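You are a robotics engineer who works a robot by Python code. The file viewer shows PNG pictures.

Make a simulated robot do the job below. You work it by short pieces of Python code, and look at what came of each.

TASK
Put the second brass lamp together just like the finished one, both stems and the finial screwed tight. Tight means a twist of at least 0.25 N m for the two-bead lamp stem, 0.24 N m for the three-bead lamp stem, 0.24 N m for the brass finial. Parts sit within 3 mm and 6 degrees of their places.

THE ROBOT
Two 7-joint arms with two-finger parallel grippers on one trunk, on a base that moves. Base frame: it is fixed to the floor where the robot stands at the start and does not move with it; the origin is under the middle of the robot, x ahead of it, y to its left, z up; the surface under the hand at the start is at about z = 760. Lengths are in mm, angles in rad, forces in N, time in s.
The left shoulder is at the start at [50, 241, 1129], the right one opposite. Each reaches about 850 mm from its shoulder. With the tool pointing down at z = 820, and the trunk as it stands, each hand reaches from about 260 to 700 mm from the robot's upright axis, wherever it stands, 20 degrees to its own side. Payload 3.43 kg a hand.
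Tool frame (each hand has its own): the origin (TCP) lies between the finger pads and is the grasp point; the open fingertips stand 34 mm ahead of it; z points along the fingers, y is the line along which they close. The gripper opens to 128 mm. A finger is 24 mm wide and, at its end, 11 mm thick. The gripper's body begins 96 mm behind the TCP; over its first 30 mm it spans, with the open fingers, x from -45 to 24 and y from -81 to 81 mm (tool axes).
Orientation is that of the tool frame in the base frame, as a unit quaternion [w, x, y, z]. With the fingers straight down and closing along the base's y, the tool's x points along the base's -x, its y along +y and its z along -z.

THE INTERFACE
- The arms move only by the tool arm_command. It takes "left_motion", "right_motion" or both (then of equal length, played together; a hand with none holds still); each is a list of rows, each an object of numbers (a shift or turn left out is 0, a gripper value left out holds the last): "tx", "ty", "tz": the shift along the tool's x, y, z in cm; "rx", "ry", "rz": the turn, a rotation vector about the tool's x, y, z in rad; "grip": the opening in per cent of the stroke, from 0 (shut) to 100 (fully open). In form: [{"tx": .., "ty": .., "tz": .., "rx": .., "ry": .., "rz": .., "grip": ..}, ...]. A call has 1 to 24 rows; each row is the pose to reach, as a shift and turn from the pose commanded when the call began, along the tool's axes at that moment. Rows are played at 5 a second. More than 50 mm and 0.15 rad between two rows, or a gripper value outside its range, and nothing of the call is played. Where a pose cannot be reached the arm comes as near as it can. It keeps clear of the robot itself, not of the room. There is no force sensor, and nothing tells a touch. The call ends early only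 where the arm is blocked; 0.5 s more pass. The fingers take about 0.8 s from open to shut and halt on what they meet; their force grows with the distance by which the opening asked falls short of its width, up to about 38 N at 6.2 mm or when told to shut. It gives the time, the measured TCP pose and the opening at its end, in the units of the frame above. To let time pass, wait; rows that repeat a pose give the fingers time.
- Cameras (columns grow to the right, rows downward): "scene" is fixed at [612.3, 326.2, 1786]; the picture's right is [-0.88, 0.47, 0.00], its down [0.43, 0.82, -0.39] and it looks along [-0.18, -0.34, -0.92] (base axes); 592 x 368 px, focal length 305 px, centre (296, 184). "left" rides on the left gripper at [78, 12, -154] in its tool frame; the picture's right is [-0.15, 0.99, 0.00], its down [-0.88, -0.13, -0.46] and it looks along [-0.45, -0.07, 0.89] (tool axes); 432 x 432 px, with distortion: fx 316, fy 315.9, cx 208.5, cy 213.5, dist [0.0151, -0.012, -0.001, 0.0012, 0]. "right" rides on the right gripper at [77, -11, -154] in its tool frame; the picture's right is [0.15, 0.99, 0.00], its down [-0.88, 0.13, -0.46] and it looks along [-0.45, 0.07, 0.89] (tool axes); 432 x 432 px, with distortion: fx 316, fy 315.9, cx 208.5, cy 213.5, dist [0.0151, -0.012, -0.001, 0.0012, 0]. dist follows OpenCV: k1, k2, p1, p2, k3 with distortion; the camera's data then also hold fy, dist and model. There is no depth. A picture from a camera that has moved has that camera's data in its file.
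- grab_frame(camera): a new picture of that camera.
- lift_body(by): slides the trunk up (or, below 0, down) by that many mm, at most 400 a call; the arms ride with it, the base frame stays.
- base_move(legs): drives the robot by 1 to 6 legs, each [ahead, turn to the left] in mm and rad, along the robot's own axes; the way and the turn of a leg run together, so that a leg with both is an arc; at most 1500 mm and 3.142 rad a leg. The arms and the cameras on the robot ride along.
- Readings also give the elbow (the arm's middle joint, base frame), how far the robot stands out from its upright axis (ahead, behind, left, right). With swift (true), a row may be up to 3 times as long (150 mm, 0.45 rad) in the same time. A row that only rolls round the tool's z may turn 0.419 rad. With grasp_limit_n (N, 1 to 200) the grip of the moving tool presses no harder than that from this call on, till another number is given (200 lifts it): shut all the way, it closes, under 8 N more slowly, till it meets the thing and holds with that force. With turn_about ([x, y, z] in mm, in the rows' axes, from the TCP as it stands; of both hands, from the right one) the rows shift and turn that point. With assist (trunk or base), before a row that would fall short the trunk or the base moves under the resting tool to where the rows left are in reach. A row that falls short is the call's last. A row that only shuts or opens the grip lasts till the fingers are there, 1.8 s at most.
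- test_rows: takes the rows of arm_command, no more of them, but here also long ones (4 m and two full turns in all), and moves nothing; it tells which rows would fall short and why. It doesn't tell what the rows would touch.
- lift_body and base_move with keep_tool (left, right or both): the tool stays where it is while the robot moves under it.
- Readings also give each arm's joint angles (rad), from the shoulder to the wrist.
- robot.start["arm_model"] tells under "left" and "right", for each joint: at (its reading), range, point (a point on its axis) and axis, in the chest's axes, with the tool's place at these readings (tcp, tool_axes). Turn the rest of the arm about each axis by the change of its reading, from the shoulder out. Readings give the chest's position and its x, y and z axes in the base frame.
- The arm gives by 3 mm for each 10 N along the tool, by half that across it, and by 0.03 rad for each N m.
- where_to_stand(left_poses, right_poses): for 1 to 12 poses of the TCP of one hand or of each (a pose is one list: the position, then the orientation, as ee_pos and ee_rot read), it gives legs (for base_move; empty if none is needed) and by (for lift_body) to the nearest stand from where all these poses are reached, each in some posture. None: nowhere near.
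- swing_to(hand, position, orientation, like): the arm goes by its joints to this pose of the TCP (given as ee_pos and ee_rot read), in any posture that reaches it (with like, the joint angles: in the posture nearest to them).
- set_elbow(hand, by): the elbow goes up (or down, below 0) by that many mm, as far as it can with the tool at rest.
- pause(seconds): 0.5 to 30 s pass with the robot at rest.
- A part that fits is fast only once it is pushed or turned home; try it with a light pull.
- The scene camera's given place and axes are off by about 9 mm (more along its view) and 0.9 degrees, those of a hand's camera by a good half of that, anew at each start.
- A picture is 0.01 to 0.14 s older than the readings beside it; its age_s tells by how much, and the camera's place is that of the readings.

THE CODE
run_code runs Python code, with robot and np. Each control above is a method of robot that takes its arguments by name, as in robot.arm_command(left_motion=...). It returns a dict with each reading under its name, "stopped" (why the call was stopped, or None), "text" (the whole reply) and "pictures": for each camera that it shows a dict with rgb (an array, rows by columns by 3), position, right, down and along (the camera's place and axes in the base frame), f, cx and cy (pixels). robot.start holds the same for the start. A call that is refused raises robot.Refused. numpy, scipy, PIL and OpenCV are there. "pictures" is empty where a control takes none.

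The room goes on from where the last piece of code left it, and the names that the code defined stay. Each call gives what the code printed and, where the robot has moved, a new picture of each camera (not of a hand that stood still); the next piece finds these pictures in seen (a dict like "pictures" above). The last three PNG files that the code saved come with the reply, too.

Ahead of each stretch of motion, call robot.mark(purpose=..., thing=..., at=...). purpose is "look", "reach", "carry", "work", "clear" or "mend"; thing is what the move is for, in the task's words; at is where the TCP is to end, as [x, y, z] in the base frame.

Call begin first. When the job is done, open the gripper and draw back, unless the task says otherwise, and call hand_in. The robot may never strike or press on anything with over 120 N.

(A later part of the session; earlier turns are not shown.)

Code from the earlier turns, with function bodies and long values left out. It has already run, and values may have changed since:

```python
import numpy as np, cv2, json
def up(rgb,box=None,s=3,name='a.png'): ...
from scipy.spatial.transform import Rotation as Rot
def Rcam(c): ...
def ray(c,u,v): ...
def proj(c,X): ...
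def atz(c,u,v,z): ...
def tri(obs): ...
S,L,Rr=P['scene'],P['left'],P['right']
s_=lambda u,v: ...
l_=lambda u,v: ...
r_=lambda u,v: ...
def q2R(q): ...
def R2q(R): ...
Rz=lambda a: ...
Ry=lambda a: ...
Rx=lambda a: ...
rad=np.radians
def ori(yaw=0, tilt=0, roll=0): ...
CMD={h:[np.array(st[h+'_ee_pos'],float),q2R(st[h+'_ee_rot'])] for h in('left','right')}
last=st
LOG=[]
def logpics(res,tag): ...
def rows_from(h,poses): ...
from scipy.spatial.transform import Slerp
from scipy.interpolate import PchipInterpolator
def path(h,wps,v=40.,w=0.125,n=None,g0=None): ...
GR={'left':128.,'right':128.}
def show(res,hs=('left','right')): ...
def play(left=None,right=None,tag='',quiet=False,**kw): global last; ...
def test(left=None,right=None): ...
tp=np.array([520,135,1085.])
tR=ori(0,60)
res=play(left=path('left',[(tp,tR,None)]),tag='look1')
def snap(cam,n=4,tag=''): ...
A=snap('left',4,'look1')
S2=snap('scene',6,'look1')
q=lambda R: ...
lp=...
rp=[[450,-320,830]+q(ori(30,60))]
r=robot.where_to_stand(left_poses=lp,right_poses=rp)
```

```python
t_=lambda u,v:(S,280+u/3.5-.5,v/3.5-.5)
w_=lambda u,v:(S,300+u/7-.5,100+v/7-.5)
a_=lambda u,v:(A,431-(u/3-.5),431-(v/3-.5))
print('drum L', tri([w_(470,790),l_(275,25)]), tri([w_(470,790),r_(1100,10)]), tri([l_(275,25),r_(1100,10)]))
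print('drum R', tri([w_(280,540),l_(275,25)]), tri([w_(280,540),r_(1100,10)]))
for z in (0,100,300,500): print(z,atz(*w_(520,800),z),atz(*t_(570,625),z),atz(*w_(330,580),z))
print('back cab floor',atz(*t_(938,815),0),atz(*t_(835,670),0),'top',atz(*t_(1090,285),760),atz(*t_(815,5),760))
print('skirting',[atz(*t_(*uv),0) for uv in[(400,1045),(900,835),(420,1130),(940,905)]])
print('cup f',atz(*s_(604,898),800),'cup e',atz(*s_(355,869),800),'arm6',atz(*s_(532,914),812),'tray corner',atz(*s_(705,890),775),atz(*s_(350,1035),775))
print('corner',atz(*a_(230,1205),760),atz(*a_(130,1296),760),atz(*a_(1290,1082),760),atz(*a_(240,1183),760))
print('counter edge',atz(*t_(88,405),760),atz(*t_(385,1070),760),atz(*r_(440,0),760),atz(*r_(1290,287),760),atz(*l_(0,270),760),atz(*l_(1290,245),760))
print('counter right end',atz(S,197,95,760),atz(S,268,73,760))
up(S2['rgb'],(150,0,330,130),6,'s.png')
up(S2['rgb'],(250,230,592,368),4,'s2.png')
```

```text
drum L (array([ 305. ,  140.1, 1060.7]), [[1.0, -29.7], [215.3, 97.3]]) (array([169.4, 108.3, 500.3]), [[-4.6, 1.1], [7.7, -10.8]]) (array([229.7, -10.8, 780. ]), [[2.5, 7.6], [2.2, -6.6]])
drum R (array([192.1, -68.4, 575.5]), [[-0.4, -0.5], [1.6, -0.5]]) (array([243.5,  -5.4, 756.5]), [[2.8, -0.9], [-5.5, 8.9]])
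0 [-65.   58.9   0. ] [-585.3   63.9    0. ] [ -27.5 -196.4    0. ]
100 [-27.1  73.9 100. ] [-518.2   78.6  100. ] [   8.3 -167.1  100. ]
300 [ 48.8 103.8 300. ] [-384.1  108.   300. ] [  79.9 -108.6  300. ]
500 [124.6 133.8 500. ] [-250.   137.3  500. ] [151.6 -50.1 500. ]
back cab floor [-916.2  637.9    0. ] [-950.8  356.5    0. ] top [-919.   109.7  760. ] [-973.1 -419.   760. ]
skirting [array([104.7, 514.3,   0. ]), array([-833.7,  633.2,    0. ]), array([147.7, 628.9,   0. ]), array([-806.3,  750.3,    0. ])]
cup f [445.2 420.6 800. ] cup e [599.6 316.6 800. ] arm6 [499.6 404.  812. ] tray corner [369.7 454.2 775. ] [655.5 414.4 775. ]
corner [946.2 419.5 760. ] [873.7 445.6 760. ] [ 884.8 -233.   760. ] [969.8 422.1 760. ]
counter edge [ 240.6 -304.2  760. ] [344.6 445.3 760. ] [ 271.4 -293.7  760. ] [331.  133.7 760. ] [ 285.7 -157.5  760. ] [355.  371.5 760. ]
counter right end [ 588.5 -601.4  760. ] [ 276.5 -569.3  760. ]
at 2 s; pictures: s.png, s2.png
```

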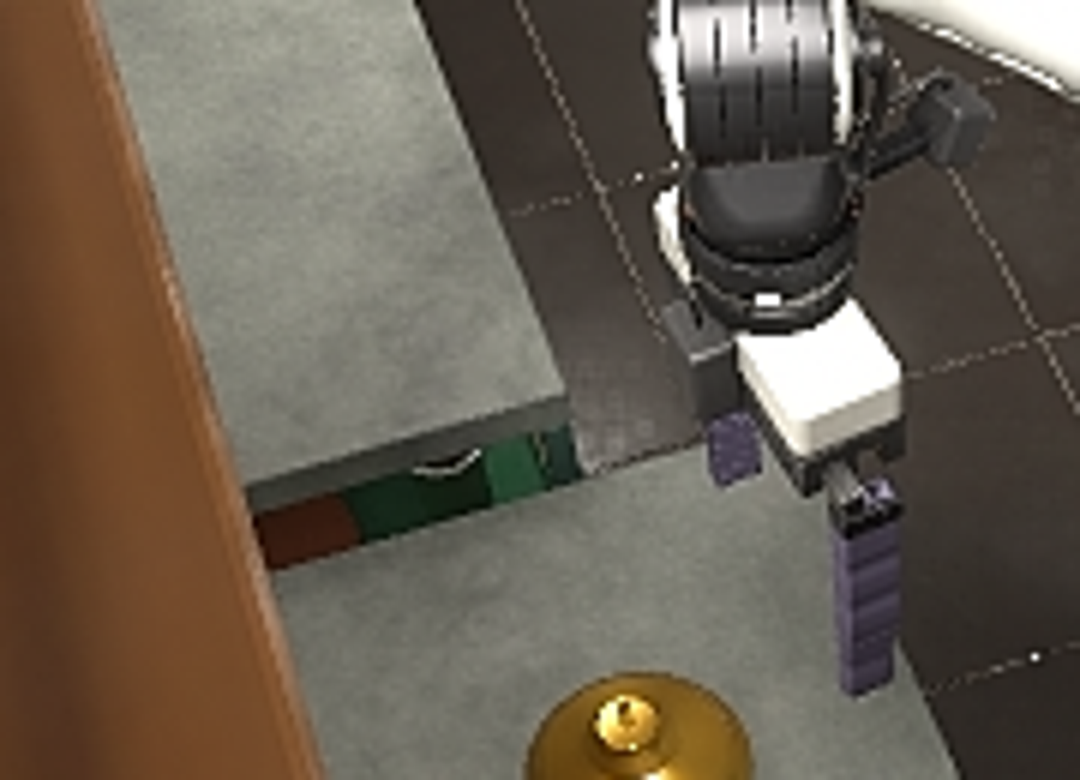

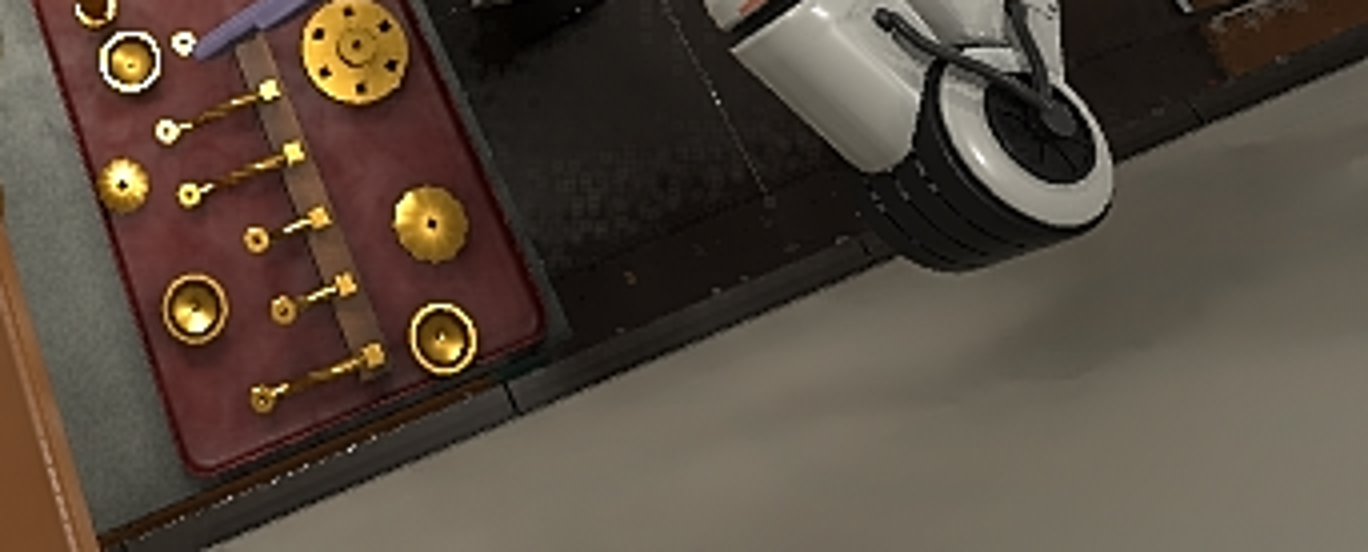

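```python
AM={h:{k:np.array(v) for k,v in robot.start['arm_model'][h].items()} for h in('left','right')}
def fk(h,q,chest=None):
    m=AM[h]; R=np.eye(3); t=np.zeros(3); pts=[];axs=[]
    for i in range(7):
        a=m['axis'][i]/np.linalg.norm(m['axis'][i]); p=m['point'][i]
        pts.append(R@p+t); axs.append(R@a)
        Ri=Rot.from_rotvec(a*(q[i]-m['at'][i])).as_matrix()
        t=R@(p-Ri@p)+t; R=R@Ri
    p=R@m['tcp']+t; Rt=R@m['tool_axes'].T; pts=np.array(pts); axs=np.array(axs)
    if chest is not None:
        c,Rc=chest; return Rc@p+c,Rc@Rt,pts@Rc.T+c,axs@Rc.T
    return p,Rt,pts,axs
def ik(h,p,R,q0,chest,iters=80,center=0.3):
    q=np.array(q0,float); lo,hi=AM[h]['range'].T; mid=(lo+hi)/2; rg=(hi-lo)/2
    for it in range(iters):
        pp,RR,pts,axs=fk(h,q,chest)
        e=np.r_[(p-pp)/300,Rot.from_matrix(R@RR.T).as_rotvec()]
        J=np.vstack([np.cross(axs,pp-pts).T/300,axs.T])
        Ji=J.T@np.linalg.inv(J@J.T+1e-3*np.eye(6))
        g=-((q-mid)/rg)**5*center*(it<iters-15)
        dq=Ji@e+(np.eye(7)-Ji@J)@g
        q=np.clip(q+dq/max(1,np.abs(dq).max()/0.3),lo+0.02,hi-0.02)
    pp,RR,pts,axs=fk(h,q,chest)
    return q,np.linalg.norm(p-pp),Rot.from_matrix(R@RR.T).magnitude(),np.minimum(q-lo,hi-q)[:6].min(),pts
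def chest_of(res): return np.array(res['chest position']),np.array(res['chest axes']).T
print(fk('left',last['left_joint angles'],chest_of(last))[0],last['left_ee_pos'])
Lp=np.array([450,-320,0.])
T={'lamp low':Lp+[0,0,850],'lamp 1060':Lp+[0,0,1060],'lamp top':Lp+[0,0,1230],'far cup':Lp+[80,-110,1000],'cup f':[445,420,800],'cup e':[600,317,800],'arm6':[500,404,815],'3bead':[575,75,880],'3bead up':[575,75,1000],'cup a':[379,92,800],'small':[607,212,795],'cup c':[555,-134,800]}
for (bx,by,hd,z) in [(0,-170,-35,1128),(0,-170,-35,1200),(-10,-200,-25,1160),(-20,-130,-45,1160),(10,-140,-35,1160)]:
    ch=(np.array([bx,by,z],float),Rz(rad(hd))); sh=ch[0]+ch[1]@[50,241,0]
    print('stand',bx,by,hd,z,'shoulder',sh,'counter dist',299-(0.989*bx-0.147*by))
    for k,p in T.items():
        p=np.array(p,float); b=np.degrees(np.arctan2(p[1]-sh[1],p[0]-sh[0]))
        q_,ep,er,mg,pts=ik('left',p,ori(b),AM['left']['at'],ch)
        print('  %-10s d=%3.0f err %.1f %.3f margin %.2f'%(k,np.linalg.norm(p+[0,0,236]-sh),ep,er,mg),np.round(q_,2).tolist(),pts[3])
```

```text
[ 519.4  134.1 1085.1] [521.0, 134.7, 1084.8]
stand 0 -170 -35 1128 shoulder [ 179.2   -1.3 1128. ] counter dist 274.01
  lamp low   d=420 err 0.0 0.000 margin 0.54 [1.54, 0.6, -1.66, 1.76, 1.52, -1.47, 0.9] [ 489.   -23.5 1117.7]
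  lamp 1060  d=451 err 0.0 0.000 margin 0.32 [2.05, 0.55, -1.69, 1.61, 1.98, -1.69, 0.81] [ 463.3  -22.8 1252.2]
  lamp top   d=538 err 0.0 0.000 margin 0.02 [2.34, 0.35, -1.71, 1.12, 2.19, -1.99, 0.6] [ 405.9  -53.4 1334.1]
  far cup    d=564 err 0.0 0.000 margin 0.32 [1.8, 0.18, -1.63, 0.92, 1.76, -1.69, 0.47] [ 446.7 -143.8 1196.3]
  cup f      d=507 err 0.0 0.000 margin 0.35 [1.43, 2.22, -1.88, 1.32, 1.77, -1.18, 0.67] [ 188.3  308.9 1146.5]
  cup e      d=536 err 0.0 0.000 margin 0.79 [1.02, 1.77, -1.55, 1.14, 1.91, -1.16, 0.55] [ 325.9  271.8 1151.1]
  arm6       d=523 err 0.0 0.000 margin 0.49 [1.38, 2.07, -1.81, 1.22, 1.8, -1.23, 0.61] [ 233.4  304.1 1148. ]
  3bead      d=403 err 0.0 0.000 margin 0.55 [1.0, 1.71, -1.11, 1.83, 1.62, -1.45, 0.94] [ 342.3  262.4 1150. ]
  3bead up   d=417 err 0.0 0.000 margin 0.15 [1.05, 1.67, -0.75, 1.77, 1.68, -1.86, 0.94] [ 351.7  256.5 1148.8]
  cup a      d=239 err 0.0 0.000 margin 0.04 [0.67, 2.13, -1.44, 2.47, 1.3, -0.82, 1.53] [ 262.7  274.3 1244.9]
  small      d=488 err 0.0 0.000 margin 0.82 [0.9, 1.74, -1.36, 1.43, 1.75, -1.14, 0.73] [ 336.9  265.5 1151.9]
  cup c      d=409 err 0.0 0.000 margin 0.58 [1.24, 1.15, -1.45, 1.81, 1.4, -1.43, 0.94] [ 450.2  144.  1082.7]
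stand 0 -170 -35 1200 shoulder [ 179.2   -1.3 1200. ] counter dist 274.01
  lamp low   d=434 err 0.0 0.000 margin 0.59 [1.33, 0.58, -1.62, 1.7, 1.35, -1.42, 0.88] [ 482.3  -25.2 1135.7]
  lamp 1060  d=429 err 0.0 0.000 margin 0.41 [1.89, 0.59, -1.69, 1.72, 1.84, -1.6, 0.86] [ 478.   -20.9 1283. ]
  lamp top   d=496 err 0.0 0.000 margin 0.16 [2.23, 0.46, -1.69, 1.38, 2.13, -1.85, 0.71] [ 434.6  -34.1 1373.9]
  far cup    d=555 err 0.0 0.000 margin 0.41 [1.66, 0.22, -1.61, 1.0, 1.65, -1.6, 0.51] [ 456.8 -138.5 1225.6]
  cup f      d=524 err 0.0 0.000 margin 0.37 [1.76, 2.2, -2.13, 1.21, 1.61, -1.15, 0.65] [ 194.6  306.3 1157.6]
  cup e      d=553 err 0.0 0.000 margin 0.74 [0.67, 1.64, -1.48, 1.02, 2.12, -0.95, 0.46] [ 357.8  253.1 1202.4]
  arm6       d=538 err 0.0 0.000 margin 0.43 [1.66, 2.02, -2.14, 1.12, 1.76, -1.12, 0.59] [ 248.1  301.1 1179. ]
  3bead      d=412 err 0.0 0.000 margin 0.72 [0.91, 1.66, -1.23, 1.8, 1.56, -1.25, 0.95] [ 354.1  255.4 1211.4]
  3bead up   d=405 err 0.0 0.000 margin 0.41 [0.98, 1.72, -0.94, 1.83, 1.66, -1.59, 0.93] [ 340.5  263.  1227.1]
  cup a      d=275 err 0.0 0.000 margin 0.17 [0.44, 1.91, -1.45, 2.34, 1.0, -0.68, 1.79] [ 323.4  263.1 1276.9]
  small      d=507 err 0.0 0.000 margin 0.94 [0.68, 1.62, -1.33, 1.32, 1.81, -0.95, 0.7] [ 361.8  250.2 1200.9]
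  cup c      d=431 err 0.0 0.000 margin 0.69 [1.02, 1.08, -1.38, 1.71, 1.27, -1.31, 0.91] [ 446.6  134.3 1118. ]
stand -10 -200 -25 1160 shoulder [ 137.2   -2.7 1160. ] counter dist 279.49
  lamp low   d=452 err 0.0 0.000 margin 0.56 [1.46, 0.44, -1.65, 1.61, 1.46, -1.44, 0.83] [ 445.4  -22.  1125.9]
  lamp 1060  d=466 err 0.0 0.000 margin 0.37 [1.96, 0.41, -1.67, 1.54, 1.92, -1.64, 0.77] [ 427.8  -21.4 1268.5]
  lamp top   d=541 err 0.0 0.000 margin 0.08 [2.26, 0.25, -1.67, 1.1, 2.15, -1.92, 0.57] [ 376.5  -51.6 1352.1]
  far cup    d=585 err 0.0 0.000 margin 0.33 [1.71, -0.04, -1.57, 0.72, 1.66, -1.67, 0.37] [ 401.6 -160.1 1203.1]
  cup f      d=537 err 0.0 0.000 margin 0.73 [1.13, 1.84, -1.82, 1.13, 2.01, -1.03, 0.53] [ 212.3  298.1 1182.3]
  cup e      d=576 err 0.0 0.000 margin 0.72 [0.86, 1.39, -1.15, 0.82, 1.68, -1.29, 0.42] [ 319.8  245.3 1118.3]
  arm6       d=556 err 0.0 0.000 margin 0.86 [0.94, 1.71, -1.55, 0.99, 2.01, -1.12, 0.46] [ 252.1  285.8 1173.4]
  3bead      d=447 err 0.0 0.000 margin 0.52 [1.25, 1.4, -1.34, 1.63, 1.51, -1.49, 0.84] [ 326.8  242.9 1142. ]
  3bead up   d=451 err 0.0 0.000 margin 0.23 [1.73, 1.39, -1.51, 1.61, 1.61, -1.78, 0.84] [ 331.4  239.6 1172.7]
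  cup a      d=288 err 0.0 0.000 margin 0.22 [0.64, 1.84, -1.3, 2.29, 1.29, -0.96, 1.39] [ 235.2  287.3 1213.7]
  small      d=532 err 0.0 0.000 margin 0.74 [0.92, 1.39, -1.22, 1.16, 1.58, -1.27, 0.61] [ 321.8  244.2 1120.9]
  cup c      d=455 err 0.0 0.000 margin 0.61 [1.23, 0.91, -1.48, 1.59, 1.36, -1.4, 0.83] [ 412.5  124.7 1092.4]
stand -20 -130 -45 1160 shoulder [ 185.8    5.1 1160. ] counter dist 299.67
  lamp low   d=425 err 0.0 0.000 margin 0.55 [1.42, 0.75, -1.61, 1.73, 1.44, -1.45, 0.89] [ 493.   -24.8 1123.9]
  lamp 1060  d=440 err 0.0 0.000 margin 0.33 [1.99, 0.71, -1.71, 1.66, 1.9, -1.68, 0.84] [ 479.4  -23.2 1257.7]
  lamp top   d=519 err 0.0 0.000 margin 0.06 [2.31, 0.52, -1.76, 1.25, 2.13, -1.95, 0.67] [ 429.6  -45.  1346.1]
  far cup    d=560 err 0.0 0.000 margin 0.35 [1.73, 0.35, -1.63, 0.96, 1.7, -1.66, 0.49] [ 456.6 -139.8 1207.2]
  cup f      d=505 err 0.0 0.000 margin 0.19 [1.48, 2.38, -2.02, 1.33, 1.78, -1.09, 0.69] [ 197.3  315.5 1170.8]
  cup e      d=533 err 0.0 0.000 margin 0.65 [1.28, 1.91, -1.92, 1.15, 1.95, -1.05, 0.56] [ 338.1  275.4 1177.7]
  arm6       d=519 err 0.0 0.000 margin 0.30 [1.55, 2.26, -1.95, 1.24, 1.72, -1.2, 0.64] [ 233.7  312.1 1156.2]
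  3bead      d=398 err 0.0 0.000 margin 0.66 [0.92, 1.88, -1.24, 1.86, 1.67, -1.24, 0.95] [ 357.3  259.  1211.9]
  3bead up   d=403 err 0.0 0.000 margin 0.54 [0.72, 2.03, -0.8, 1.84, 1.89, -1.46, 0.89] [ 336.8  256.6 1262.7]
  cup a      d=246 err 0.0 0.000 margin 0.07 [0.52, 2.12, -1.55, 2.45, 1.08, -0.61, 1.79] [ 328.9  250.  1286.9]
  small      d=487 err 0.0 0.000 margin 0.71 [0.91, 1.85, -1.6, 1.43, 1.89, -0.95, 0.72] [ 362.7  257.4 1200.4]
  cup c      d=414 err 0.0 0.000 margin 0.67 [1.05, 1.27, -1.34, 1.79, 1.36, -1.34, 0.95] [ 460.2  141.9 1109. ]
stand 10 -140 -35 1160 shoulder [ 189.2   28.7 1160. ] counter dist 268.53
  lamp low   d=442 err 0.0 0.000 margin 0.56 [1.46, 0.5, -1.65, 1.66, 1.46, -1.44, 0.85] [ 493.4  -25.1 1126. ]
  lamp 1060  d=456 err 0.0 0.000 margin 0.37 [1.97, 0.47, -1.68, 1.59, 1.92, -1.64, 0.79] [ 476.2  -21.7 1268. ]
  lamp top   d=532 err 0.0 0.000 margin 0.09 [2.27, 0.31, -1.68, 1.16, 2.16, -1.92, 0.6] [ 422.3  -42.9 1352.6]
  far cup    d=577 err 0.0 0.000 margin 0.34 [1.72, 0.08, -1.59, 0.81, 1.68, -1.67, 0.41] [ 443.8 -143.5 1205.3]
  cup f      d=484 err 0.0 0.000 margin 0.36 [1.34, 2.21, -1.98, 1.45, 1.81, -1.01, 0.74] [ 201.   337.7 1191.3]
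  cup e      d=517 err 0.0 0.000 margin 0.80 [0.9, 1.77, -1.54, 1.26, 1.92, -1.03, 0.62] [ 339.8  299.4 1185.8]
  arm6       d=499 err 0.0 0.000 margin 0.49 [1.31, 2.08, -1.88, 1.36, 1.84, -1.08, 0.68] [ 242.3  333.6 1189.1]
  3bead      d=391 err 0.0 0.000 margin 0.62 [1.01, 1.65, -1.18, 1.89, 1.56, -1.39, 0.97] [ 365.9  284.2 1170.1]
  3bead up   d=396 err 0.0 0.000 margin 0.23 [1.19, 1.64, -0.96, 1.86, 1.66, -1.78, 0.97] [ 367.5  283.1 1172.3]
  cup a      d=235 err 0.0 0.000 margin 0.03 [0.55, 1.96, -1.4, 2.48, 1.08, -0.83, 1.69] [ 317.9  298.2 1246.2]
  small      d=474 err 0.0 0.000 margin 0.86 [0.81, 1.7, -1.34, 1.5, 1.72, -1.05, 0.79] [ 356.7  289.9 1178.3]
  cup c      d=419 err 0.0 0.000 margin 0.62 [1.18, 1.04, -1.45, 1.76, 1.33, -1.39, 0.92] [ 468.9  147.9 1095.4]
at 2 s; pictures: none, as the robot has not moved
```

```python
R0avg=snap('right',6,'start')
ch0=chest_of(last)
robot.mark(purpose='reach',thing='lamp parts on the tray and the second lamp base',at=[508,-341,1155])
r1=robot.lift_body(by=70); print(r1['text'])
res=robot.base_move(legs=[[-293,0],[0,float(rad(-32))],[340,0]]); print(res['text']); last=res
```

```text
time_s: 3.9
left_ee_pos: [521.3, 134.1, 1153.7]
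left_ee_rot: [0.499, 0.001, 0.867, -0.001]
left_opening: 128.2
left_joint angles: [1.937, 0.728, -1.669, 2.26, 0.827, -1.489, 1.588]
left_elbow: [279.6, 431.4, 1282.7]
right_ee_pos: [396.9, -192.6, 1180.9]
right_ee_rot: [-0.001, 0.001, 1.0, 0.0]
right_opening: 128.1
right_joint angles: [1.962, 0.742, -1.349, 1.789, -1.154, 1.963, -1.974]
right_elbow: [272.1, -436.4, 1293.3]
trunk travel left (down, up): [-370.0, 31.0]
robot x, y, heading: [3.6, 0.7, 0.0]
stands out: [556.0, 280.0, 493.0, 503.0]
chest position: [0.3, -0.2, 1197.6]
chest axes: [[1.0, 0.0, -0.0002], [0.0, 1.0, 0.0], [0.0002, 0.0, 1.0]]
time_s: 9.3
left_ee_pos: [504.2, -333.8, 1156.5]
left_ee_rot: [0.48, 0.238, 0.833, -0.136]
left_opening: 128.2
left_joint angles: [1.937, 0.728, -1.665, 2.26, 0.829, -1.489, 1.587]
left_elbow: [458.4, 46.8, 1285.0]
right_ee_pos: [228.8, -544.5, 1181.5]
right_ee_rot: [0.0, 0.274, 0.962, -0.001]
right_opening: 128.1
right_joint angles: [1.962, 0.74, -1.347, 1.789, -1.154, 1.965, -1.974]
right_elbow: [-3.5, -689.2, 1295.7]
trunk travel left (down, up): [-369.0, 32.0]
robot x, y, heading: [-10.2, -173.6, -0.555]
stands out: [555.0, 280.0, 493.0, 502.0]
chest position: [-8.8, -173.9, 1197.3]
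chest axes: [[0.851, -0.5252, 0.0009], [0.5252, 0.851, 0.0], [-0.0007, 0.0005, 1.0]]
at 9 s; pictures: scene, right, left
```

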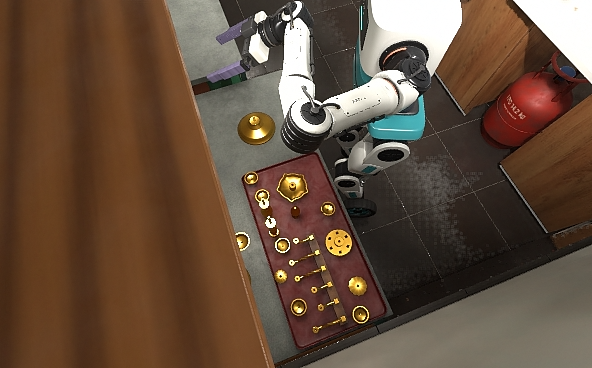

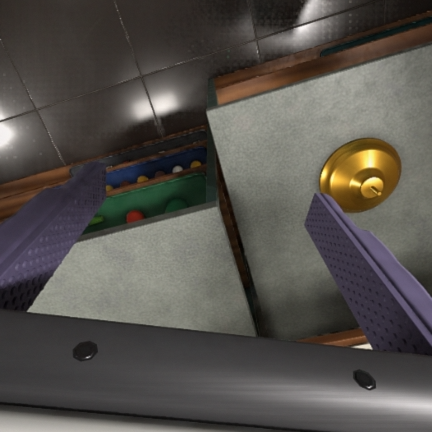

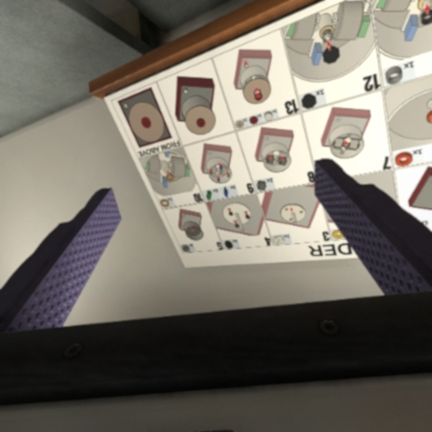

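```python
L1=snap('left',4,'stand'); R1=snap('right',6,'stand'); S3=snap('scene',6,'stand')
up(L1['rgb'][::-1,::-1].copy(),(0,140,360,432),3.5,'l.png')
up(R1['rgb'],(305,120,415,230),9,'r.png')
up(R0avg['rgb'],(55,80,170,195),9,'r2.png')
print(L1['position'],L1['rot'].T@(L1['position']-L1['pos']),R1['rot'].T@(R1['position']-R1['pos']),R0avg['rot'].T@(R0avg['position']-R0avg['pos']))
for e in LOG:
    if e['cam']!='scene': print(e['cam'],np.round(Rot.from_matrix(e['rot'].T@Rcam(e)).as_rotvec(),4).tolist(), e['rot'].T@(e['position']-e['pos']))
```

```text
[ 363.9 -232.4 1164.8] [  79.5   12.2 -153.5] [  76.1  -12.5 -153.7] [  77.5  -11.8 -154.4]
right [-0.3902, -0.3377, 1.3957] [  77.5  -11.7 -154.4]
left [-0.3492, -0.4043, 1.6849] [  78.4   11.  -153.3]
left [-0.3493, -0.4082, 1.6818] [  76.    12.1 -154.3]
right [-0.3903, -0.3377, 1.3958] [  77.5  -11.8 -154.4]
left [-0.3509, -0.4076, 1.6807] [  79.5   12.2 -153.5]
right [-0.3928, -0.335, 1.3948] [  76.1  -12.5 -153.7]
at 9 s; pictures: l.png, r.png, r2.png
```

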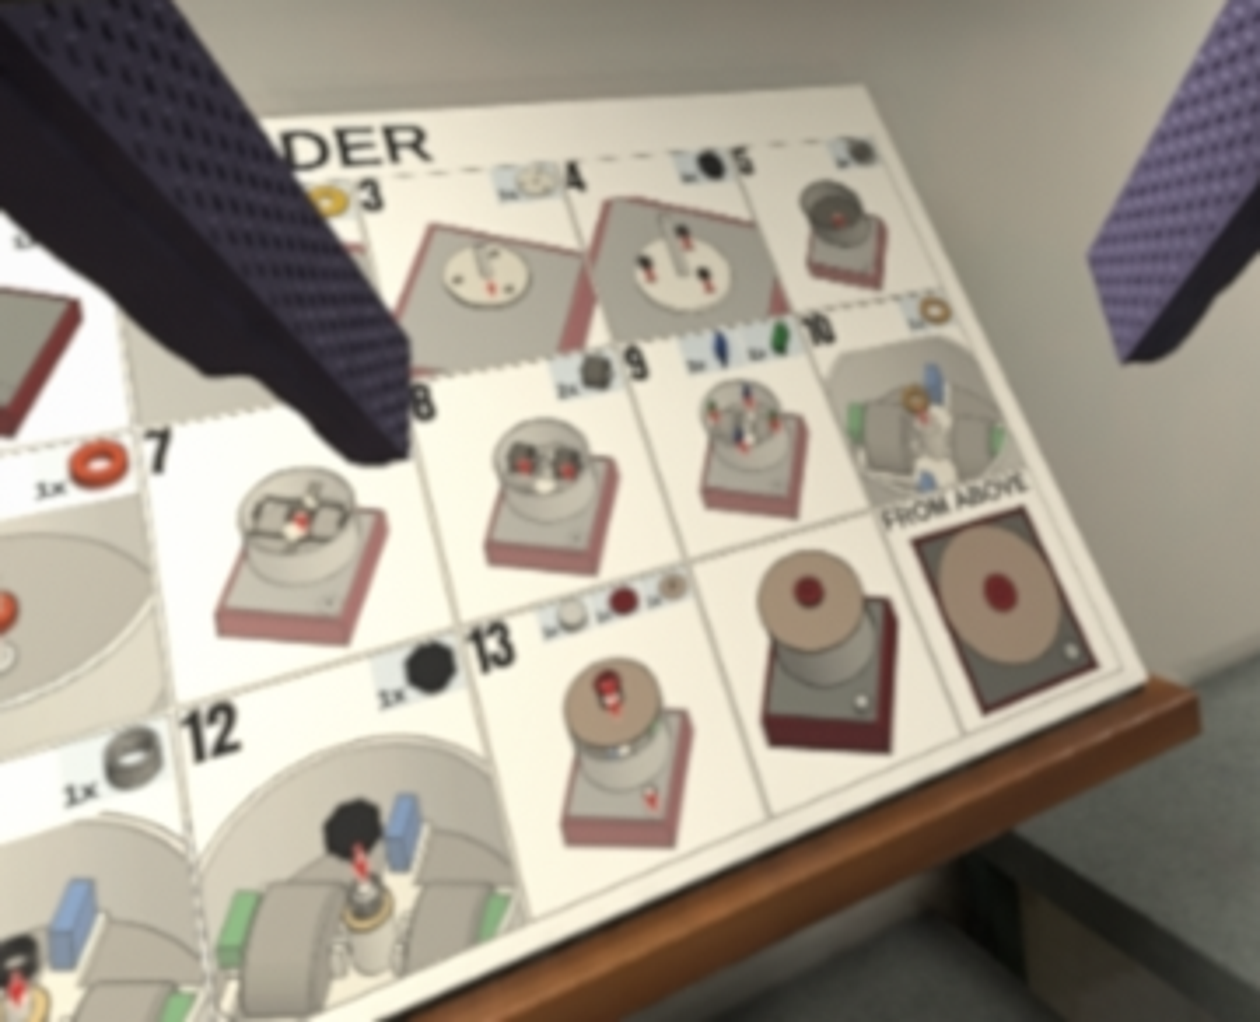

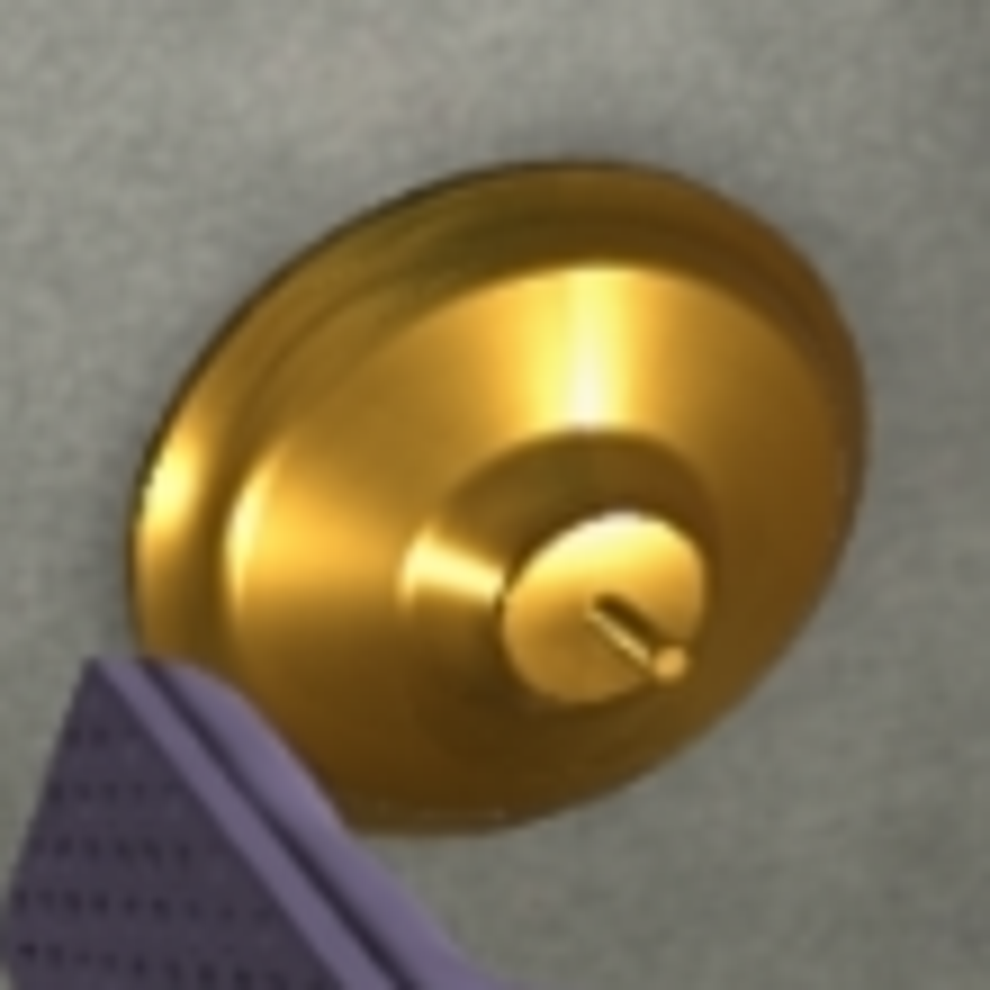

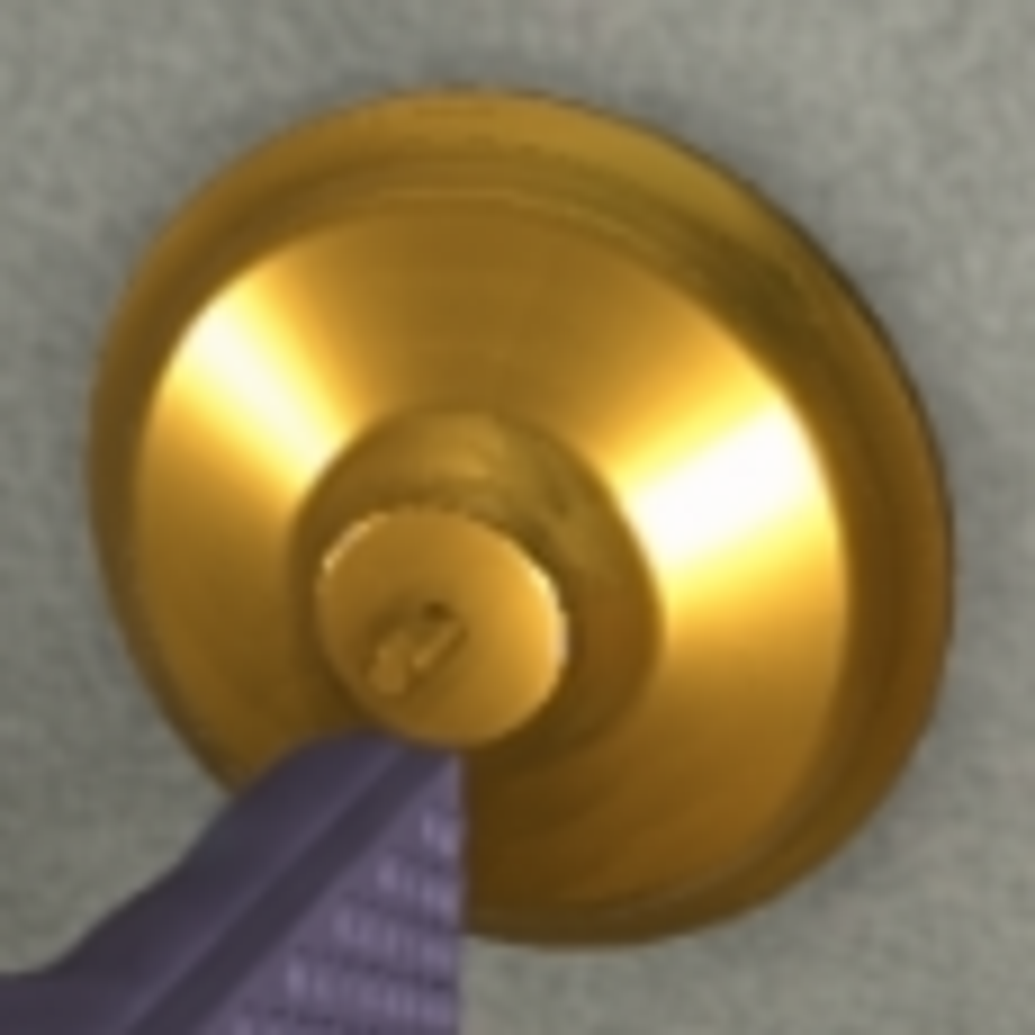

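```python
r1_=lambda u,v:(R1,305+(u+.5)/9-.5,120+(v+.5)/9-.5)
r0_=lambda u,v:(R0avg,55+(u+.5)/9-.5,80+(v+.5)/9-.5)
print('stud top',tri([r1_(670,663),r0_(390,675)]))
print('neck top',tri([r1_(605,608),r0_(442,625)]))
print('base rim',tri([r1_(497,497),r0_(520,516)]))
b_=lambda u,v:(A,431-(80+(u+.5)/4-.5),431-(110+(v+.5)/4-.5))
def onaxis(ob,xy):
    o,d=ray(*ob); t=((np.array(xy)-o[:2])@d[:2])/(d[:2]@d[:2]); return o+t*d
print('cup',tri([(S,240.5,241),b_(632,730)]))
ax=[790,160]
for n,uv in dict(collar=(520,1135),stem_foot_top=(514,1080),bead1=(502,995),bead2=(488,885),hubtop=(465,775),foot3top=(462,680),b1=(455,610),b2=(445,530),b3=(433,432),flange=(422,352),smallc=(420,322),dishrim=(417,252),bosstop=(404,205),finfoot=(400,165),finbulb=(390,88)).items():
    print(n,onaxis(b_(*uv),ax))
for z in (930,940,950): print(z,atz(*b_(645,893),z),atz(*b_(160,822),z))
```

```text
stud top (array([ 466.7, -335.2,  843.7]), [[0.0, -0.9], [-0.5, 0.9]])
neck top (array([ 466.4, -335.1,  817.3]), [[0.0, -0.9], [-0.5, 0.9]])
base rim (array([ 460. , -335.2,  770.9]), [[0.1, -0.8], [-0.5, 0.9]])
cup (array([ 660.1,  115.2, 1004.5]), [[0.8, 1.6], [-4.2, 1.9]])
collar [789.7 166.  826.4]
stem_foot_top [789.8 165.5 846.5]
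bead1 [789.8 165.8 877.7]
bead2 [789.8 165.6 917.5]
hubtop [789.6 168.5 957.7]
foot3top [789.8 165.2 991.1]
b1 [ 789.8  164.4 1015.9]
b2 [ 789.8  164.1 1044.2]
b3 [ 789.9  163.7 1078.6]
flange [ 789.9  163.8 1106.5]
smallc [ 789.9  163.1 1116.8]
dishrim [ 790.   161.  1140.8]
bosstop [ 789.9  163.2 1157.2]
finfoot [ 789.9  162.7 1170.9]
finbulb [ 789.9  162.6 1197.1]
930 [733.7 115.5 930. ] [877.2 299.2 930. ]
940 [710.6 117.4 940. ] [845.5 290.  940. ]
950 [687.4 119.3 950. ] [813.7 280.9 950. ]
at 9 s; pictures: none, as the robot has not moved
```

```python
MOUNT={'left':np.array([78,11.8,-153.8]),'right':np.array([77,-11.7,-154.])}
RM={h:Rot.from_matrix([e['rot'].T@Rcam(e) for e in LOG if e['cam']==h]).mean().as_matrix() for h in MOUNT}
for h,e in(('left',L1),('right',R1)):
    Rc=Rcam(e)@RM[h].T; pc=e['position']-Rc@MOUNT[h]
    CMD[h]=[(pc+e['pos'])/2,Rot.from_matrix([Rc,e['rot']]).mean().as_matrix()]
    print(h,CMD[h][0])
lw=[([480,-30,1070],ori(0,0),None)]
rw=[([370,-380,1010],ori(0,25),None)]
lp=path('left',lw); rp=path('right',rw,n=len(lp)); print(len(lp),len(rp))
test(left=lp,right=rp)
ch=chest_of(last)
for p,R in [([370,-380,1010],ori(0,25)),([400,-345,840],ori(9,62)),([436,-340,806],ori(9,62)),([330,-355,1000],ori(9,62)),([380,-345,1150],ori(9,62))]:
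    q_,ep,er,mg,pts=ik('right',np.array(p,float),R,last['right_joint angles'],ch); print(p,round(ep,1),round(mg,2),np.round(q_,2).tolist(),pts[3])
```

```text
left [ 504.1 -333.5 1155.9]
right [ 229.1 -544.9 1181.4]
11 11
every row is in reach
[370, -380, 1010] 0.0 0.52 [1.82, 0.34, -1.73, 1.99, -1.79, 1.22, -1.97] [ 109.5 -630.3 1267.5]
[400, -345, 840] 55.3 0.02 [0.13, 0.26, -0.88, 1.97, -2.84, 0.8, -2.81] [ -81.3 -488.5  898.3]
[436, -340, 806] 40.2 0.02 [0.09, 0.08, -0.77, 1.74, -2.84, 0.67, -2.98] [ -62.2 -439.   890.1]
[330, -355, 1000] 36.4 0.02 [1.13, 0.62, -1.58, 2.49, -2.84, 1.26, -1.89] [  24.  -670.  1084.3]
[380, -345, 1150] 0.0 0.18 [1.86, 0.5, -1.57, 2.34, -2.36, 1.13, -1.72] [  67.9 -658.2 1279.1]
at 9 s; pictures: scene
```

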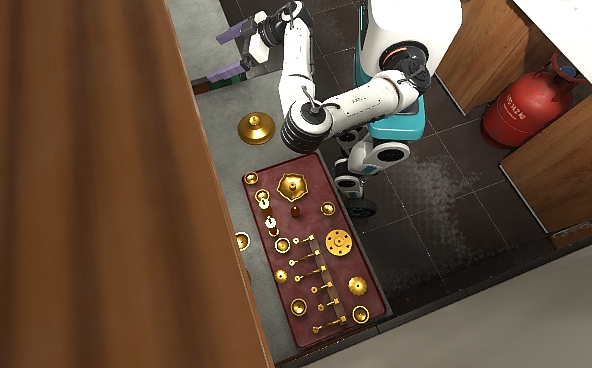

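```python
B=np.array([466.,-335,0])
def follow(h,poses,q0,ch):
    q=np.array(q0,float); worst=9; we=0
    for p,R,g in poses:
        q,ep,er,mg,pts=ik(h,np.array(p),R,q,ch,iters=25,center=0.1); worst=min(worst,mg); we=max(we,ep)
    return q,we,worst,pts
for yaw in (30,45,60):
  for tilt in (50,62):
    R=ori(yaw,tilt); z=R[:,2]
    for nm,p in [('press',B+[0,0,790]-34*z),('ready',B+[0,0,810]-80*z),('hub',B+[0,0,950]-190*z),('top',B+[0,0,1130]-120*z)]:
        q_,ep,er,mg,pts=ik('right',p,R,last['right_joint angles'],ch); print(yaw,tilt,nm,p,round(ep,1),round(mg,2),np.round(q_,2).tolist(),pts[3],pts[5])
print(tri([(R1,217,207),(S3,244,66)]))
```

```text
30 50 press [ 443.4 -348.   811.9] 0.0 0.31 [1.14, 0.39, -1.79, 1.63, -2.56, 0.44, -2.45] [  81.1 -629.5 1070.9] [ 286.9 -438.4  963.5]
30 50 ready [ 412.9 -365.6  861.4] 0.0 0.35 [1.23, 0.53, -1.79, 1.85, -2.51, 0.51, -2.44] [  55.3 -661.1 1102.1] [ 256.3 -456.  1013.1]
30 50 hub [ 340.  -407.8 1072.1] 0.0 0.24 [1.76, 0.87, -1.68, 2.27, -1.82, 0.71, -2.65] [ -32.1 -707.5 1236.4] [ 183.4 -498.2 1223.8]
30 50 top [ 386.4 -381.  1207.1] 0.0 0.53 [1.78, 0.62, -1.26, 1.99, -1.54, 1.07, -2.74] [  38.  -680.2 1258.8] [ 229.8 -471.3 1358.8]
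30 62 press [ 440. -350.  806.] 0.0 0.16 [0.81, 0.46, -1.51, 1.6, -2.71, 0.27, -2.66] [  21.6 -617.3 1001.3] [ 259.5 -454.2  916.7]
30 62 ready [ 404.8 -370.3  847.6] 0.0 0.18 [0.85, 0.62, -1.49, 1.83, -2.69, 0.35, -2.63] [ -10.9 -649.7 1024. ] [ 224.3 -474.5  958.3]
30 62 hub [ 320.7 -418.9 1039.2] 0.0 0.14 [1.55, 1.06, -1.75, 2.38, -2.26, 0.43, -2.52] [ -86.8 -715.9 1191. ] [ 140.2 -523.1 1150. ]
30 62 top [ 374.2 -388.  1186.3] 0.0 0.33 [1.85, 0.82, -1.51, 2.19, -1.72, 0.66, -2.62] [ -20.  -700.5 1261. ] [ 193.8 -492.2 1297.1]
45 50 press [ 447.6 -353.4  811.9] 0.6 0.74 [1.2, 0.38, -1.82, 1.47, -1.57, 0.32, -2.98] [  89.8 -631.  1087.1] [ 318.9 -480.3  963.8]
45 50 ready [ 422.7 -378.3  861.4] 0.4 0.7 [1.34, 0.52, -1.86, 1.67, -1.57, 0.34, -2.98] [  65.5 -663.3 1127.9] [ 294.2 -505.4 1013.2]
45 50 hub [ 363.1 -437.9 1072.1] 0.1 0.52 [1.11, 0.75, -0.91, 1.99, -1.55, 1.15, -2.98] [ -10.5 -689.5 1102.6] [ 235.1 -565.5 1223.9]
45 50 top [ 401.  -400.  1207.1] 0.1 0.6 [1.41, 0.45, -0.81, 1.77, -1.52, 1.4, -2.98] [  84.  -658.7 1165.1] [ 273.  -527.7 1358.8]
45 62 press [ 444.8 -356.2  806. ] 0.0 0.41 [1.27, 0.36, -2.09, 1.41, -2.45, -0.2, -2.56] [  97.5 -631.2 1101.4] [ 297.4 -503.6  916.7]
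45 62 ready [ 416.1 -384.9  847.6] 0.0 0.4 [1.39, 0.51, -2.13, 1.61, -2.46, -0.17, -2.54] [  67.6 -664.7 1138.4] [ 268.7 -532.3  958.3]
45 62 hub [ 347.4 -453.6 1039.2] 0.2 0.48 [0.66, 0.75, -0.58, 2.03, -1.56, 1.07, -2.98] [ -65.7 -660.8 1022.7] [ 199.8 -600.6 1150.2]
45 62 top [ 391.1 -409.9 1186.3] 0.1 0.59 [1.16, 0.56, -0.69, 1.92, -1.55, 1.21, -2.98] [  42.3 -668.8 1103.7] [ 243.6 -557.1 1297.1]
60 50 press [ 453.  -357.6  811.9] 0.5 0.66 [0.84, 0.26, -1.14, 1.22, -1.57, 0.93, -2.98] [  71.1 -580.7 1000.4] [ 361.8 -513.5  964. ]
60 50 ready [ 435.4 -388.1  861.4] 0.4 0.78 [0.86, 0.38, -1.07, 1.39, -1.57, 1.02, -2.98] [  51.1 -610.1 1013.4] [ 344.4 -544.1 1013.4]
60 50 hub [ 393.2 -461.  1072.1] 0.3 0.45 [1.0, 0.44, -0.59, 1.62, -1.54, 1.56, -2.98] [  53.8 -640.2 1056.6] [ 302.5 -617.3 1223.9]
60 50 top [ 420.  -414.6 1207.1] 0.2 0.33 [1.33, 0.24, -0.58, 1.46, -1.53, 1.68, -2.98] [ 127.6 -616.6 1140.6] [ 329.3 -571.  1358.8]
60 62 press [ 451. -361.  806.] 0.7 0.58 [0.62, 0.18, -0.78, 1.12, -1.56, 1.05, -2.98] [  47.7 -539.4  955.1] [ 346.  -540.8  917.4]
60 62 ready [ 430.7 -396.2  847.6] 0.6 0.69 [0.61, 0.28, -0.71, 1.29, -1.56, 1.14, -2.98] [  25.4 -566.   959.3] [ 325.9 -576.   958.9]
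60 62 hub [ 382.1 -480.3 1039.2] 0.3 0.43 [0.73, 0.39, -0.34, 1.61, -1.55, 1.57, -2.98] [  25.7 -608.5  994.5] [ 277.6 -660.4 1150.2]
60 62 top [ 413.  -426.8 1186.3] 0.2 0.4 [1.09, 0.25, -0.4, 1.57, -1.54, 1.61, -2.98] [ 105.9 -610.2 1075.1] [ 308.5 -607.  1297.2]
(array([ 377.7, -589.8,  837.4]), [[1.8, -5.8], [-2.4, -1.3]])
at 9 s; pictures: none, as the robot has not moved
```

```python
lw=[([480,-30,1070],ori(0,0),None)]
rw=[([385,-410,1000],ori(15,22),None)]
lp=path('left',lw); rp=path('right',rw,n=len(lp))
robot.mark(purpose='reach',thing='large fluted collar (left hand), lamp base (right hand)',at=[414,345,810])
res=play(left=lp,right=rp)
L2=snap('left',6,'way1'); R2=snap('right',6,'way1')
up(L2['rgb'],(0,0,432,330),3,'l.png'); up(R2['rgb'],(0,0,432,330),3,'r.png')
```

```text
left [ 479.9  -31.  1068.8] err [-0.1 -1.  -1.2] rot(mrad) [-0. -0.  0.] open 128.2 q [1.94, 1.44, -1.58, 2.1, 1.8, -1.85, 1.24]
right [ 384.5 -410.8 1001.1] err [-0.5 -0.8  1.1] rot(mrad) [ 2.9 -5.3  0.1] open 128.1 q [1.67, 0.44, -1.61, 1.88, -1.72, 1.23, -2.48]
at 12 s; pictures: scene, right, left, l.png, r.png
```

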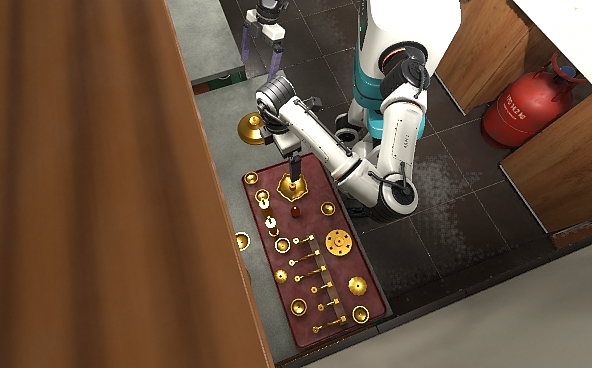

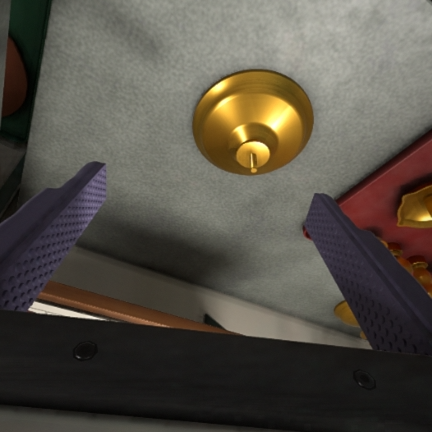

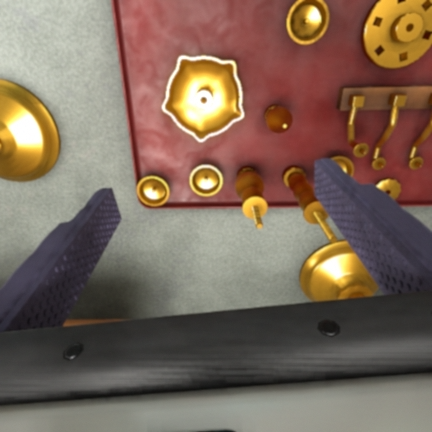

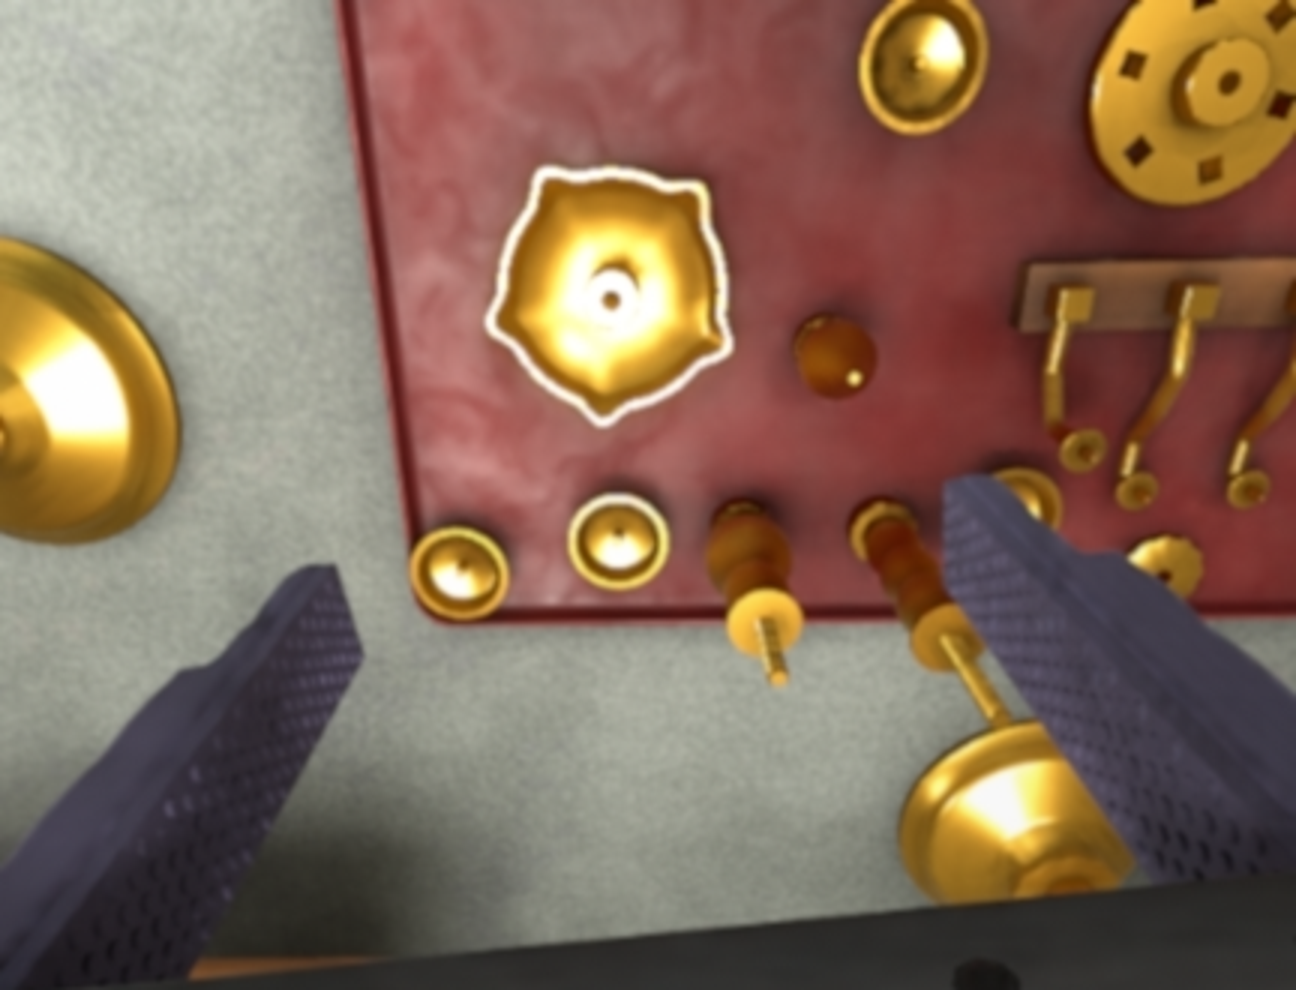

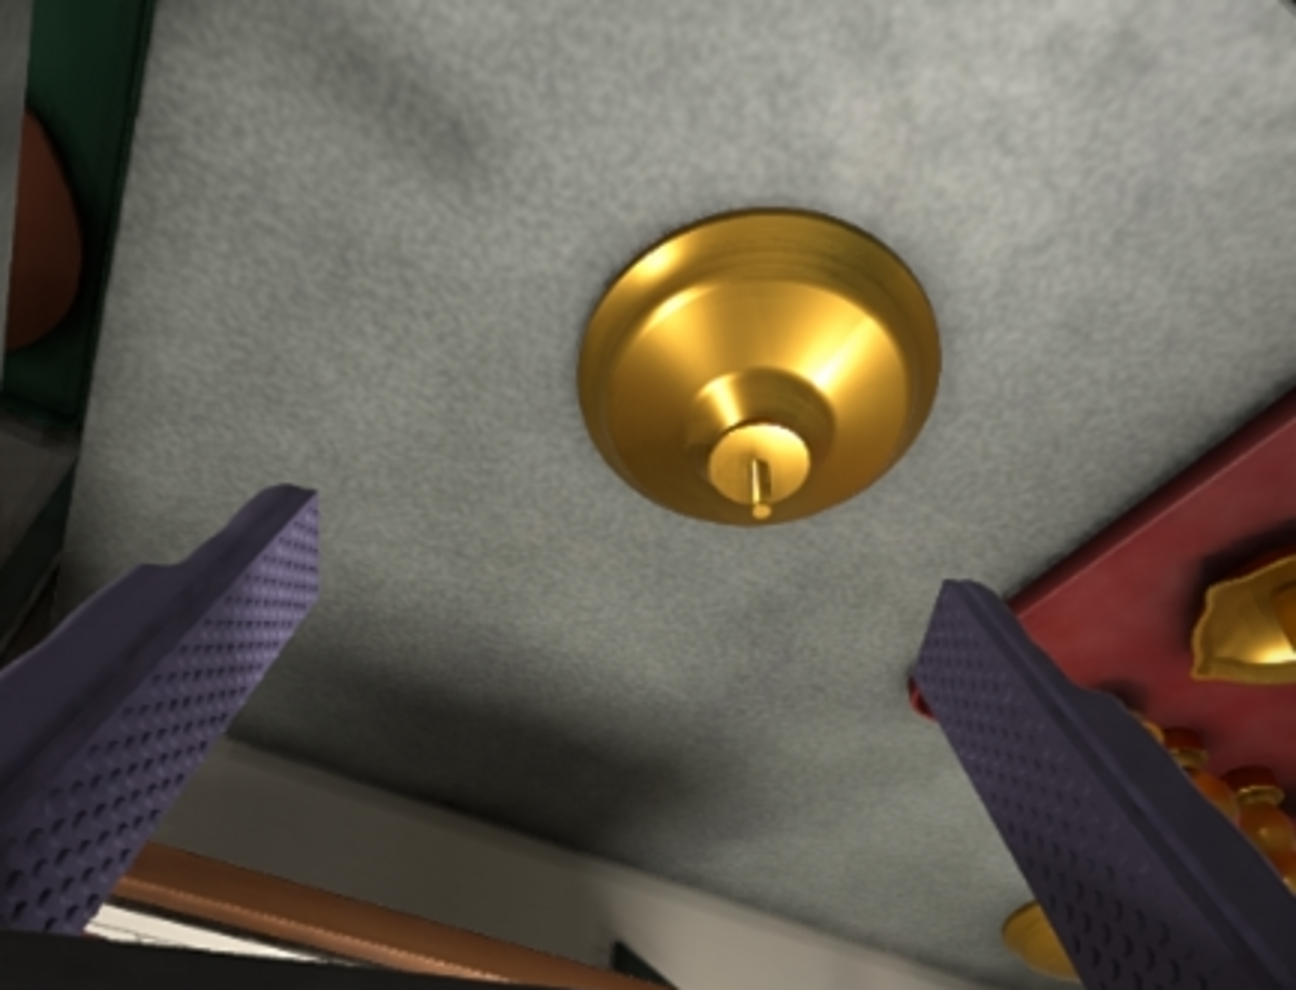

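```python
def px(c,s=3,box=(0,0)): return lambda u,v:(c,box[0]+(u+.5)/s-.5,box[1]+(v+.5)/s-.5)
print('stud top',tri([r1_(670,663),r0_(390,675),px(R2)(761,511)]))
R=ori(30,50); p=B+[0,0,812]-85*R[:,2]
lp=path('left',[([470,150,1030],ori(12,0),None),([440,315,920],ori(25,0),None)]); rp=path('right',[(p,R,None)],n=len(lp))
test(left=lp,right=rp)
res=play(left=lp,right=rp)
L3=snap('left',6,'way2'); R3=snap('right',6,'ready')
up(L3['rgb'],(0,0,432,330),3,'l.png'); up(R3['rgb'],(0,0,432,330),3,'r.png')
```

```text
stud top (array([ 465.7, -334.6,  845. ]), [[0.7, -1.2], [-0.3, 0.6], [-1.3, 0.2]])
every row is in reach
left [440.8 315.5 917.3] err [ 0.8  0.5 -2.7] rot(mrad) [-2.4  1.5 -3.1] open 128.2 q [1.66, 2.25, -1.75, 1.75, 1.5, -1.48, 0.49]
right [ 408.6 -366.9  867.8] err [-1.   0.7  1.2] rot(mrad) [ 3.   1.7 -4.2] open 128.1 q [1.18, 0.55, -1.72, 1.88, -2.49, 0.55, -2.5]
at 15 s; pictures: scene, right, left, l.png, r.png
```

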